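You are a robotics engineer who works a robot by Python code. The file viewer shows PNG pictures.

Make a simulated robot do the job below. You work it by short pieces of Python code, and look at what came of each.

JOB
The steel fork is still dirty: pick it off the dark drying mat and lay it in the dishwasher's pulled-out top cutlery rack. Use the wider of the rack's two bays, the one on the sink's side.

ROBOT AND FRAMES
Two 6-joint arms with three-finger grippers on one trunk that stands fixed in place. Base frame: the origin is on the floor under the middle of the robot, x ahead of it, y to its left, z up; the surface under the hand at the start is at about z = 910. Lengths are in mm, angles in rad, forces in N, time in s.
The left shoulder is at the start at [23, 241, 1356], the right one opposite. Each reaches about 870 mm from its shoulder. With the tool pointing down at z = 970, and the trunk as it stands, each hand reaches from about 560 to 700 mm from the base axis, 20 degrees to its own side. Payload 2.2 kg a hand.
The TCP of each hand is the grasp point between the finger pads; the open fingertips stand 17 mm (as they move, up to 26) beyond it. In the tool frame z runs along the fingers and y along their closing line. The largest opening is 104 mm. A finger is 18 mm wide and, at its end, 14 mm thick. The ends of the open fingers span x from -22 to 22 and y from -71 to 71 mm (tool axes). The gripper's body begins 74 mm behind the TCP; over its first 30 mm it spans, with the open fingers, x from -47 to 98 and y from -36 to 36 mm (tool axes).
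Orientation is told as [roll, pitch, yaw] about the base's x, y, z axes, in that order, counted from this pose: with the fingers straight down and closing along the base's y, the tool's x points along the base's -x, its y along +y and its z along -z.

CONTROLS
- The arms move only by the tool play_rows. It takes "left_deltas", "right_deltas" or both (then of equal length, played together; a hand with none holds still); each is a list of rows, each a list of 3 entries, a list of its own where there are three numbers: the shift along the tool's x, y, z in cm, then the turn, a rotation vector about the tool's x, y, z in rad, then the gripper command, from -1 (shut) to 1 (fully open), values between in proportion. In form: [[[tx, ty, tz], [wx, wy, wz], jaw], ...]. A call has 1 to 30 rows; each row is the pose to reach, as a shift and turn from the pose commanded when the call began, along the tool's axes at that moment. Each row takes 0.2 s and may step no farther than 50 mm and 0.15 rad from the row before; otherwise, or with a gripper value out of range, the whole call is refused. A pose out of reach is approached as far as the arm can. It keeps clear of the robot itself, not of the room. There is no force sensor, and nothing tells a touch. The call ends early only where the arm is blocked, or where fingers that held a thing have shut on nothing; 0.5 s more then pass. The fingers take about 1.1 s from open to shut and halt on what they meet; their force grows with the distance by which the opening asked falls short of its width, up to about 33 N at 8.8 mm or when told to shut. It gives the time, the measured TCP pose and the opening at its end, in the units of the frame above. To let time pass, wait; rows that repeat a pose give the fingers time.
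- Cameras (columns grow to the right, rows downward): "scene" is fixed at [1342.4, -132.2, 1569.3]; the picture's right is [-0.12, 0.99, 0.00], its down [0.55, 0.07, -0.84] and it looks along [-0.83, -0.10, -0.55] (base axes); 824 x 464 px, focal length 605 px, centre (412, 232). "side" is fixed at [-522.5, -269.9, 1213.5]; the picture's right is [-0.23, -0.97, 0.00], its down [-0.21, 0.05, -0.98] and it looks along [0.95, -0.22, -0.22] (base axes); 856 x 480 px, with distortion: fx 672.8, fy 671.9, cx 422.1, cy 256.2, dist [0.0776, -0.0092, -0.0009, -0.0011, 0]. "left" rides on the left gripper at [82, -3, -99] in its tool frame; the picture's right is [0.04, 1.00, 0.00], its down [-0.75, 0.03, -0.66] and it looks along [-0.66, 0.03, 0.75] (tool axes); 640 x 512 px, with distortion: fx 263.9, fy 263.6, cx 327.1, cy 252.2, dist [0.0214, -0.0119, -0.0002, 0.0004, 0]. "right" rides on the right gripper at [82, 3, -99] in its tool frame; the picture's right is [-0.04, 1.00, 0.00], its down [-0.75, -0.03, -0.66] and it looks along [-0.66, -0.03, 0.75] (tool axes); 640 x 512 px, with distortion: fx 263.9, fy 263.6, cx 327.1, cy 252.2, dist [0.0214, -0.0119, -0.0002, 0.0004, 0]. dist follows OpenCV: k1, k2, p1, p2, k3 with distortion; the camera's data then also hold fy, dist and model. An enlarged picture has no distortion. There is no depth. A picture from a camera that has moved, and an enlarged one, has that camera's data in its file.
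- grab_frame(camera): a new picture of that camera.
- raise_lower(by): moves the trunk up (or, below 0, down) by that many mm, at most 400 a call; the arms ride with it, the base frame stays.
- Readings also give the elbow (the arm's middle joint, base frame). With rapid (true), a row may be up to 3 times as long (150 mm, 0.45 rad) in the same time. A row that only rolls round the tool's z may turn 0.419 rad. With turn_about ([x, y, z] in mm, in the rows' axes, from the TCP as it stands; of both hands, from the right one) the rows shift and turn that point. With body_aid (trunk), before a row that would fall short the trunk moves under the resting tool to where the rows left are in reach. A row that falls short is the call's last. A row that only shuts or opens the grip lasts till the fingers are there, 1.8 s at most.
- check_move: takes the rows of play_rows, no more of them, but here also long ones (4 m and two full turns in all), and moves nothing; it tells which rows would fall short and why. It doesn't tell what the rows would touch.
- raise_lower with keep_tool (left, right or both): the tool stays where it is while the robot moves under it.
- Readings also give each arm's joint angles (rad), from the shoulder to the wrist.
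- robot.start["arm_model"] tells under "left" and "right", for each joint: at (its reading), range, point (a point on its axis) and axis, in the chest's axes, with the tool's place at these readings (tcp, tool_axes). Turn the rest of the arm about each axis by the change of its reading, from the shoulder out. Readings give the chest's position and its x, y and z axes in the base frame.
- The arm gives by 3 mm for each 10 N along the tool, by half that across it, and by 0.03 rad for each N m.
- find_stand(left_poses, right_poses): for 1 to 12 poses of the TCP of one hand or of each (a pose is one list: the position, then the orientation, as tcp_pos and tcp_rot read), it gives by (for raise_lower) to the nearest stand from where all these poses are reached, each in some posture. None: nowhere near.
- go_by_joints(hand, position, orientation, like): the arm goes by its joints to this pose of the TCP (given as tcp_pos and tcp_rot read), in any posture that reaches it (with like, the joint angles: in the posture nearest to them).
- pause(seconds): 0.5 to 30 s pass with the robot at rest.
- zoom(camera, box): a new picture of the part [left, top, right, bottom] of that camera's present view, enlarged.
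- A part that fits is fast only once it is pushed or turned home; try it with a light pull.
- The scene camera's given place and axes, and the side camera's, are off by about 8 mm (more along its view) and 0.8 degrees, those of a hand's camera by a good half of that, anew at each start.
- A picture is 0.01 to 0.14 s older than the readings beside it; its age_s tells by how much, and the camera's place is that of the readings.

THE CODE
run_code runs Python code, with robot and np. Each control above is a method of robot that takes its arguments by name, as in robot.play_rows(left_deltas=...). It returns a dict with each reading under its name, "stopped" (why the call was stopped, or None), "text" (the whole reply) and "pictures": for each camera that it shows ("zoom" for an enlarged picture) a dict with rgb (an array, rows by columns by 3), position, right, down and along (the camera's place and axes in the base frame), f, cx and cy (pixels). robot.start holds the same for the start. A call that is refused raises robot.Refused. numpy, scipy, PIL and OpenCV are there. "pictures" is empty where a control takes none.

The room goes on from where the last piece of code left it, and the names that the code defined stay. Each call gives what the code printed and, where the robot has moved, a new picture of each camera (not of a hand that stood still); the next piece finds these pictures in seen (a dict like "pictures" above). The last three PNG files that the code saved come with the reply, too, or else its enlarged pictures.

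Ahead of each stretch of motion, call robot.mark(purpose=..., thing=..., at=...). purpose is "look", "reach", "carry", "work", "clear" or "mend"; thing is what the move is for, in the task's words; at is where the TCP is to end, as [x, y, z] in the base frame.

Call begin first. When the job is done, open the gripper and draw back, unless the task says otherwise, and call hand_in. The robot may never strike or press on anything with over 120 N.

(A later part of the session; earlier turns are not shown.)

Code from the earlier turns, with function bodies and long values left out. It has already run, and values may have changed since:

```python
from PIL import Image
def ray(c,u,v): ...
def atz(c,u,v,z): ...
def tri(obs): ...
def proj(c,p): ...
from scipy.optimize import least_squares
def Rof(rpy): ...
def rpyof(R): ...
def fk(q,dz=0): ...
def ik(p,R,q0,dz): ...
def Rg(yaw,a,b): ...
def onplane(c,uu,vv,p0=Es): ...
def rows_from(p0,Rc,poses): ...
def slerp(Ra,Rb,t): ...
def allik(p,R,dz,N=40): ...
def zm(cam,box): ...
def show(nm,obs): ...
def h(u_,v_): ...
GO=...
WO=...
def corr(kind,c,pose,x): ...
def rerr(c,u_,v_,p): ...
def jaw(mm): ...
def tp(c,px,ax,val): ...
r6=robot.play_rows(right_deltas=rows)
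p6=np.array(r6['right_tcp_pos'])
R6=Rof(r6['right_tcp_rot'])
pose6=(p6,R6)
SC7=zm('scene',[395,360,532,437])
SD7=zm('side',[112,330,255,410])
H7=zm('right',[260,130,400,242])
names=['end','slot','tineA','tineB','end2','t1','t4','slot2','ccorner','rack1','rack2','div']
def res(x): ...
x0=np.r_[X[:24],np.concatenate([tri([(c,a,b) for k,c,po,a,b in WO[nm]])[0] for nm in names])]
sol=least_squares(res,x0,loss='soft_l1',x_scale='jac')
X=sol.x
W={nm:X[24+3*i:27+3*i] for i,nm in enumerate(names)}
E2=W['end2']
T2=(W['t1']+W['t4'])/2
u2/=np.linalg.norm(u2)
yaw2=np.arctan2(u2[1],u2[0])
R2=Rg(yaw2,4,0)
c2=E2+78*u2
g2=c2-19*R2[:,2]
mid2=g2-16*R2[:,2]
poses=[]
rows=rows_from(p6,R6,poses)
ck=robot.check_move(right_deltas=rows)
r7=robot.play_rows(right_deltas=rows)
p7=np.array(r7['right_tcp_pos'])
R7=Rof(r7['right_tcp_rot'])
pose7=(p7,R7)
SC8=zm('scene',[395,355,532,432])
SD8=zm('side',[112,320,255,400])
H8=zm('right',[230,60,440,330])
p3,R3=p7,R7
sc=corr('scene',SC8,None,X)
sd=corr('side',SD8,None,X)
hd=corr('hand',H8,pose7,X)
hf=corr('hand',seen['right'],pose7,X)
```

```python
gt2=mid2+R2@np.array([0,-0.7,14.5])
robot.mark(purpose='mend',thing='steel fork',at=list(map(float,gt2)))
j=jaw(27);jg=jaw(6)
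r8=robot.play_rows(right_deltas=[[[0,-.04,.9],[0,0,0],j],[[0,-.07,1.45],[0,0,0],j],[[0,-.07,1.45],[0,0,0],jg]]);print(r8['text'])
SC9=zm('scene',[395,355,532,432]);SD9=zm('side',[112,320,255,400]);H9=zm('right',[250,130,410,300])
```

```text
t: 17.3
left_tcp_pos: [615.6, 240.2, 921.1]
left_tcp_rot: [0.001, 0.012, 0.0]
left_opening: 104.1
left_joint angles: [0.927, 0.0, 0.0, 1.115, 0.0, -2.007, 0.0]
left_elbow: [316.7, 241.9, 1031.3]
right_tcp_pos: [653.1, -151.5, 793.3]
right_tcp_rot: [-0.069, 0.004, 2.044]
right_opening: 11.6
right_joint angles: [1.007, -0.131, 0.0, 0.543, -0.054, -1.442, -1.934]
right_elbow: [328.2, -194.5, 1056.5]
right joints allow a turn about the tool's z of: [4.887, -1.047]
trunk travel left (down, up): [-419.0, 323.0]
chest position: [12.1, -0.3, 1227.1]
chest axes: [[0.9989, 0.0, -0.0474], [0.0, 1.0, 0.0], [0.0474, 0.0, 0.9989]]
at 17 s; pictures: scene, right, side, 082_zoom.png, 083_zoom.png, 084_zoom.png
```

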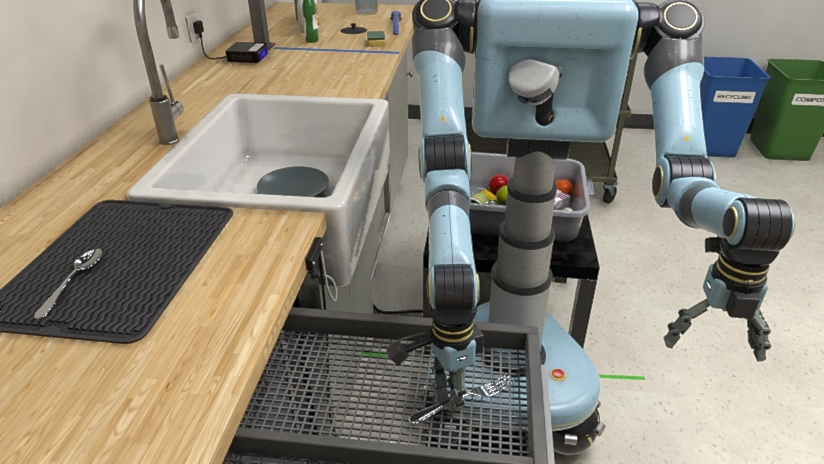

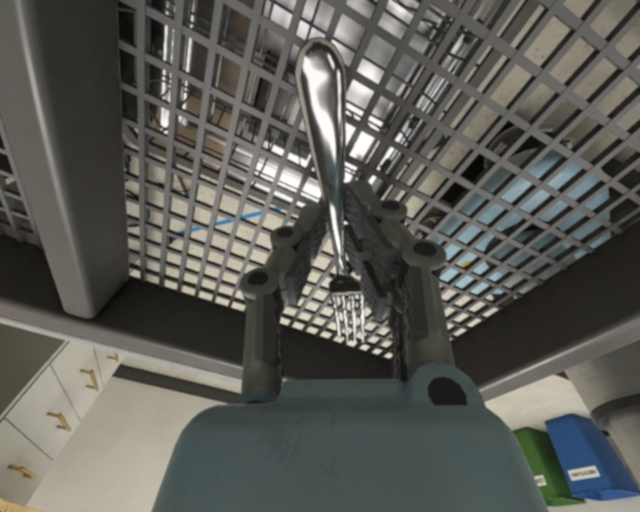

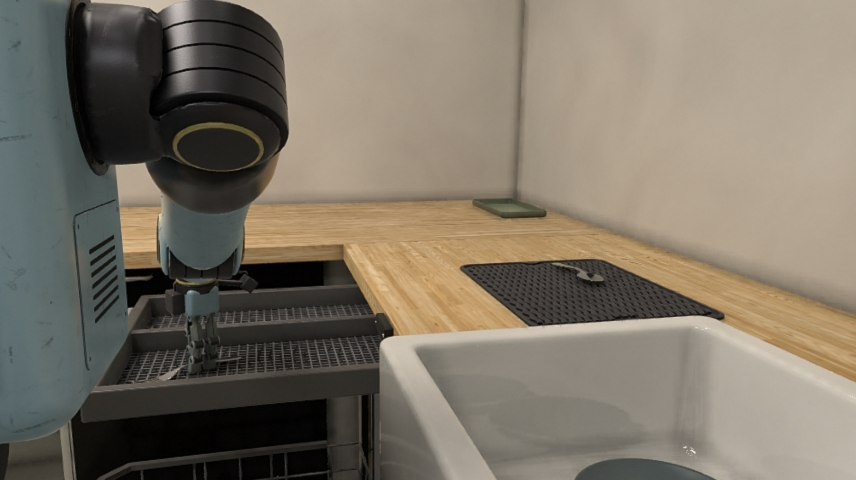

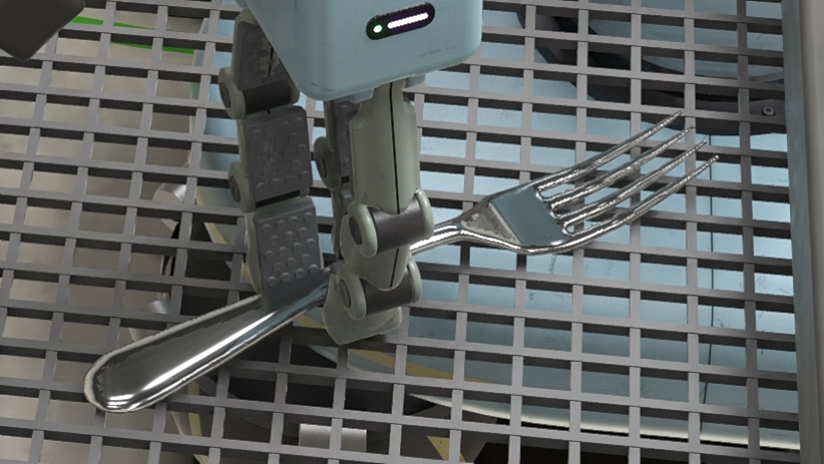

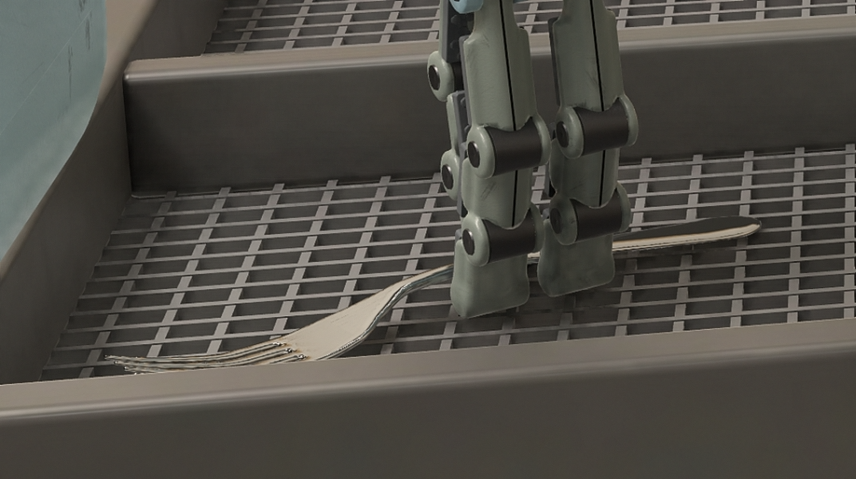

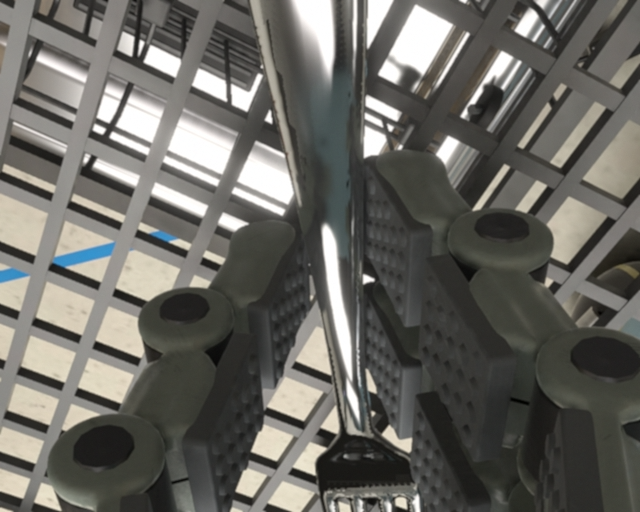

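```python
pl=np.array([640,-232,gt2[2]+1.0]);yawP=1.50
poses=[]
for t,dzz in [(0,7),(.06,17),(.25,22),(.5,23),(.75,22),(.93,17),(1,9),(1,3),(1,0)]:
    poses.append((gt2+(pl-gt2)*t+[0,0,dzz],Rg(yaw2+(yawP-yaw2)*t,4,0),jg))
rows=rows_from(gt2,R2,poses)
ck=robot.check_move(right_deltas=rows);print(ck['text']);assert 'every row' in ck['text']
robot.mark(purpose='mend',thing='steel fork',at=list(map(float,pl)))
r9=robot.play_rows(right_deltas=rows);print(pl,r9['text']);Rpl=poses[-1][1]
SC10=zm('scene',[350,350,487,427]);SD10=zm('side',[160,320,303,400]);H10=zm('right',[250,130,410,300])
```

```text
every row is in reach
[ 640.    -232.     793.999] t: 19.5
left_tcp_pos: [615.6, 240.0, 921.1]
left_tcp_rot: [0.001, 0.012, 0.0]
left_opening: 104.1
left_joint angles: [0.927, 0.0, 0.0, 1.115, 0.0, -2.007, 0.0]
left_elbow: [316.7, 241.9, 1031.3]
right_tcp_pos: [640.7, -232.0, 794.6]
right_tcp_rot: [-0.071, 0.002, 1.499]
right_opening: 11.6
right_joint angles: [0.887, -0.017, 0.0, 0.787, -0.019, -1.557, -1.487]
right_elbow: [307.1, -236.5, 1020.9]
right joints allow a turn about the tool's z of: [4.363, -1.396]
trunk travel left (down, up): [-419.0, 323.0]
chest position: [12.0, -0.4, 1227.1]
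chest axes: [[0.9989, 0.0, -0.0473], [0.0, 1.0, 0.0001], [0.0473, -0.0001, 0.9989]]
at 20 s; pictures: scene, right, side, 088_zoom.png, 089_zoom.png, 090_zoom.png
```

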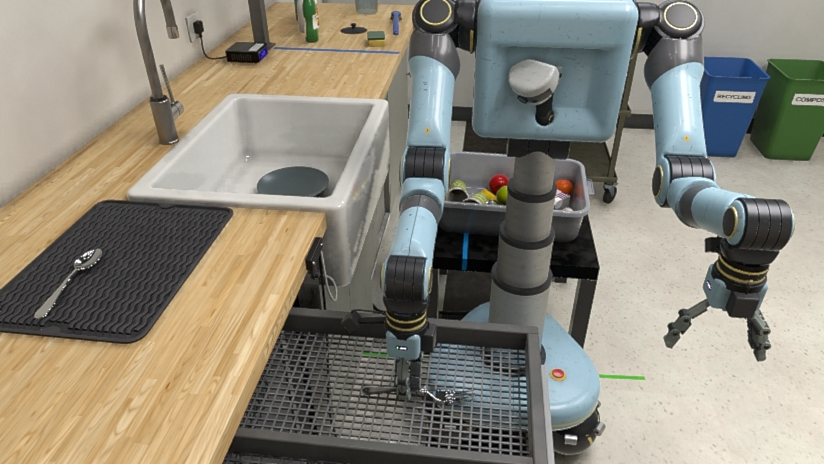

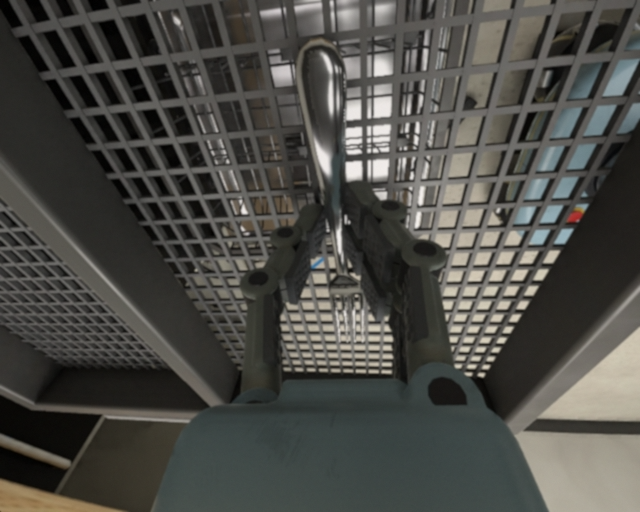

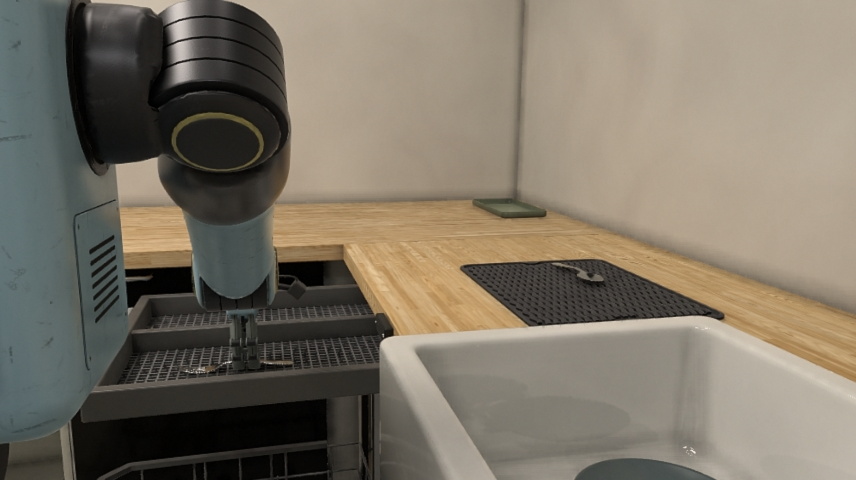

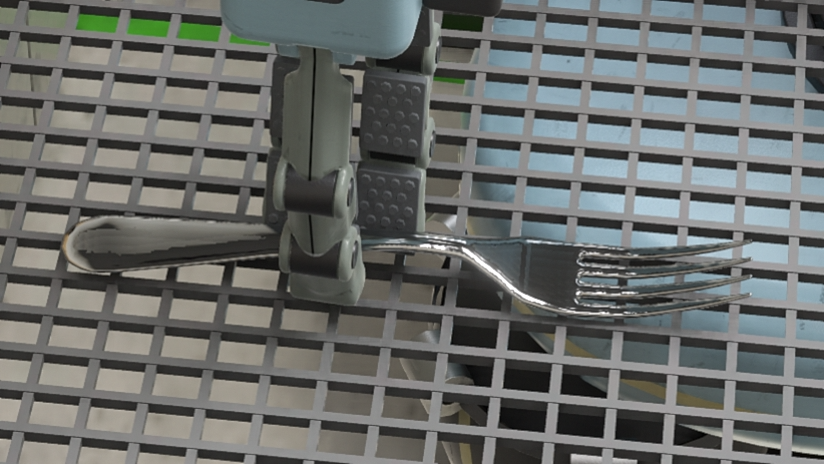

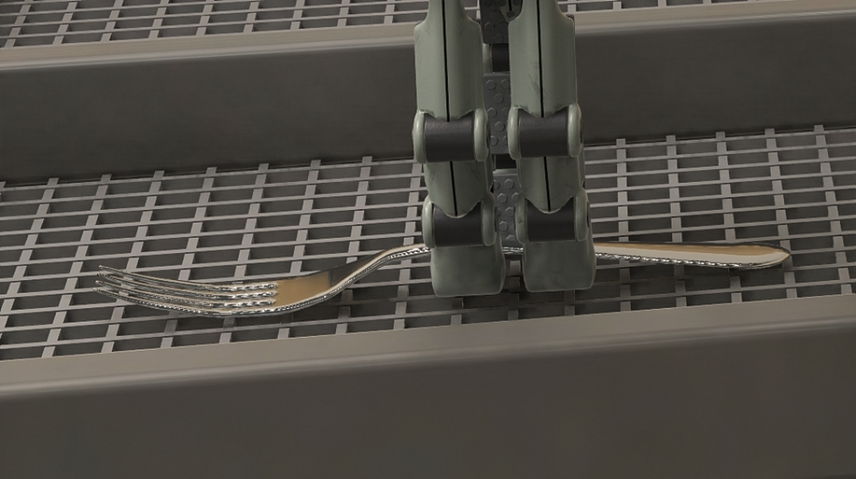

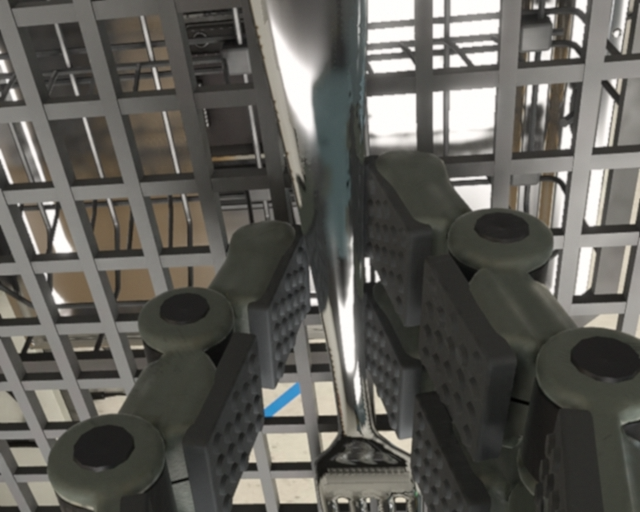

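```python
poses=[(pl,Rpl,jaw(27))]+[(pl+[dzz*.05,0,dzz],Rpl,jaw(o_)) for dzz,o_ in [(10,30),(35,46),(70,64),(105,82),(130,98),(140,104)]]
rows=rows_from(pl,Rpl,poses)
ck=robot.check_move(right_deltas=rows);print(ck['text']);assert 'every row' in ck['text']
robot.mark(purpose='clear',thing='steel fork',at=list(map(float,poses[-1][0])))
r10=robot.play_rows(right_deltas=rows);print(r10['text'])
A=zm('scene',[210,270,570,464]);B=zm('side',[60,260,410,440]);C=zm('scene',[0,180,260,350])
```

```text
every row is in reach
t: 21.6
left_tcp_pos: [615.6, 240.1, 921.0]
left_tcp_rot: [0.001, 0.012, 0.0]
left_opening: 104.1
left_joint angles: [0.927, 0.0, 0.0, 1.115, 0.0, -2.007, 0.0]
left_elbow: [316.7, 241.9, 1031.3]
right_tcp_pos: [648.6, -230.7, 932.2]
right_tcp_rot: [-0.068, 0.002, 1.499]
right_opening: 104.1
right_joint angles: [0.998, -0.021, 0.0, 1.016, -0.023, -1.899, -1.491]
right_elbow: [330.2, -235.1, 1051.9]
right joints allow a turn about the tool's z of: [4.363, -1.396]
trunk travel left (down, up): [-419.0, 323.0]
chest position: [12.1, -0.3, 1227.1]
chest axes: [[0.9989, 0.0, -0.0474], [0.0, 1.0, 0.0], [0.0474, 0.0, 0.9989]]
at 22 s; pictures: scene, right, side, 094_zoom.png, 095_zoom.png, 096_zoom.png
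```

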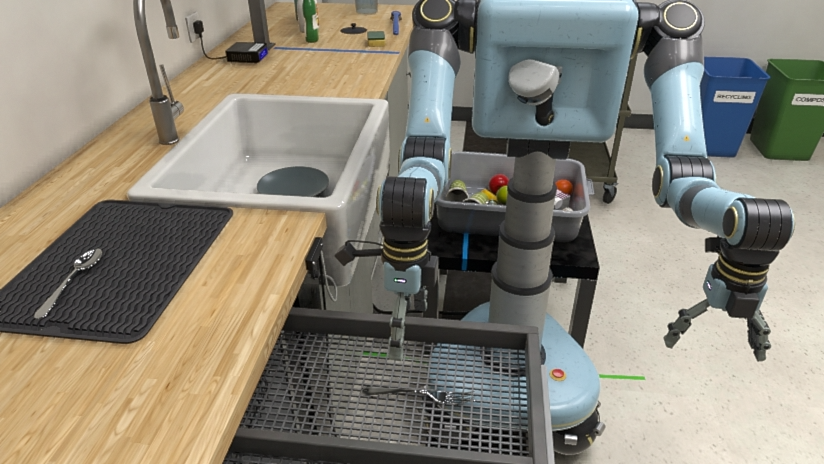

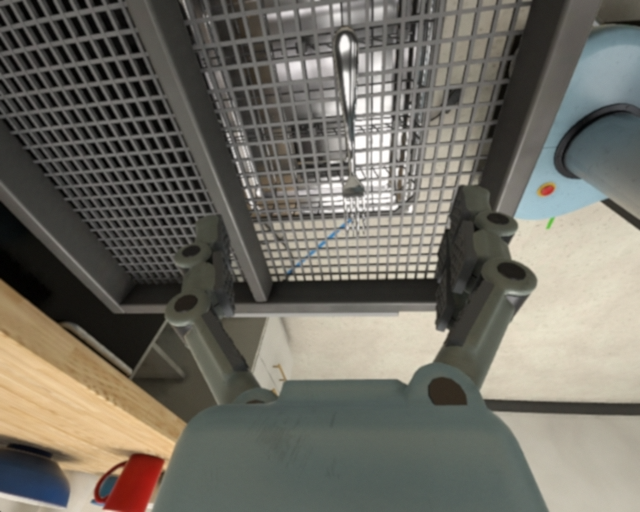

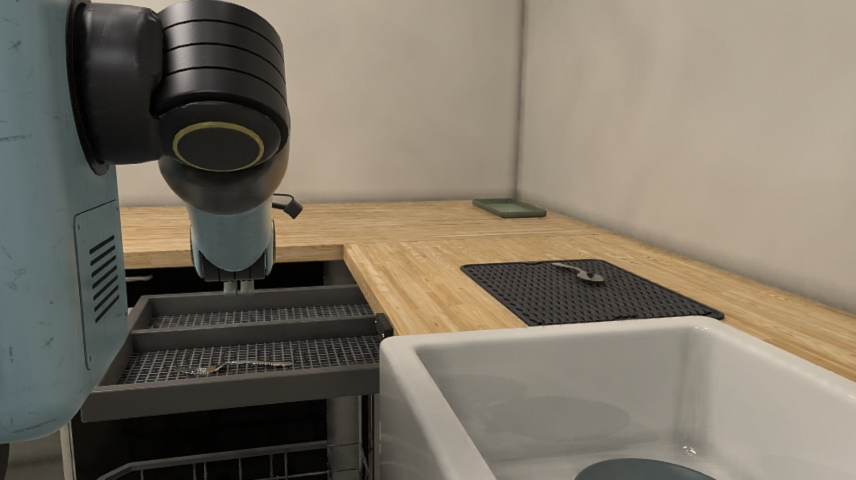

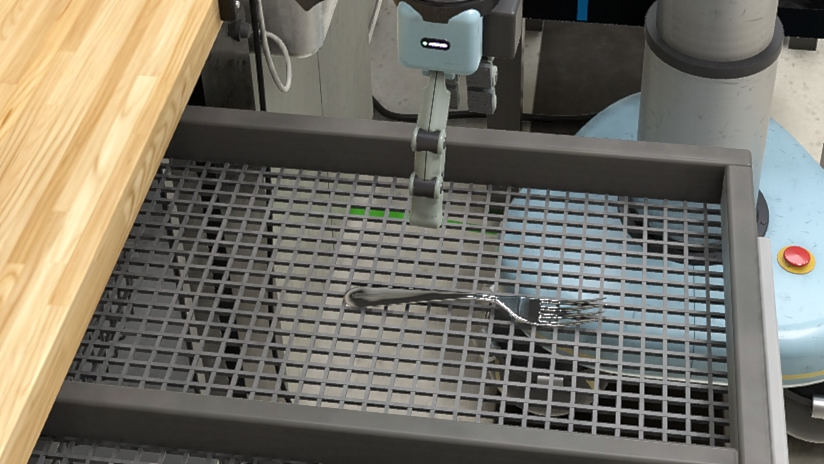

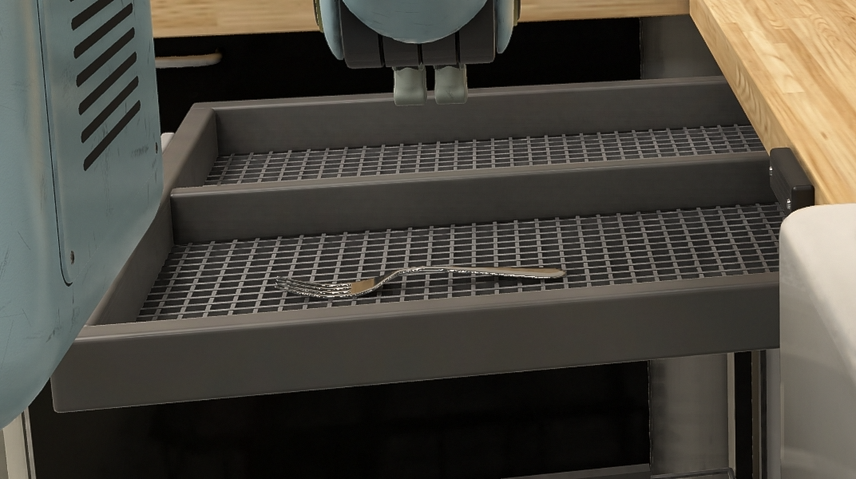

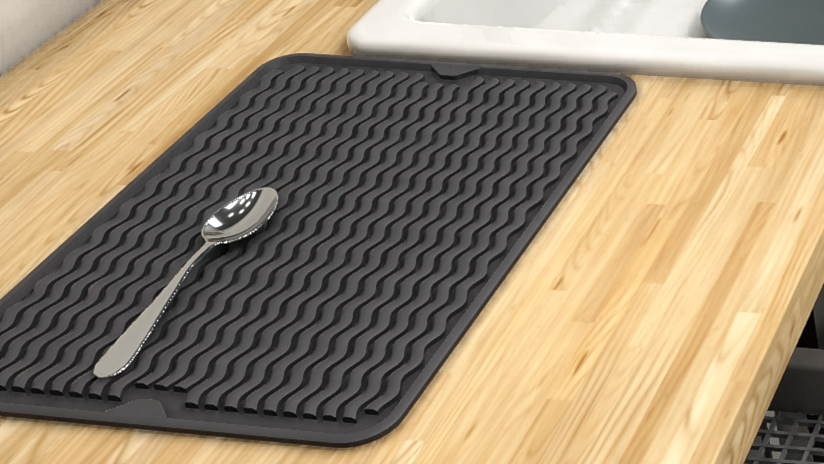

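Request:
hand_in()

```text
Handed in.
```

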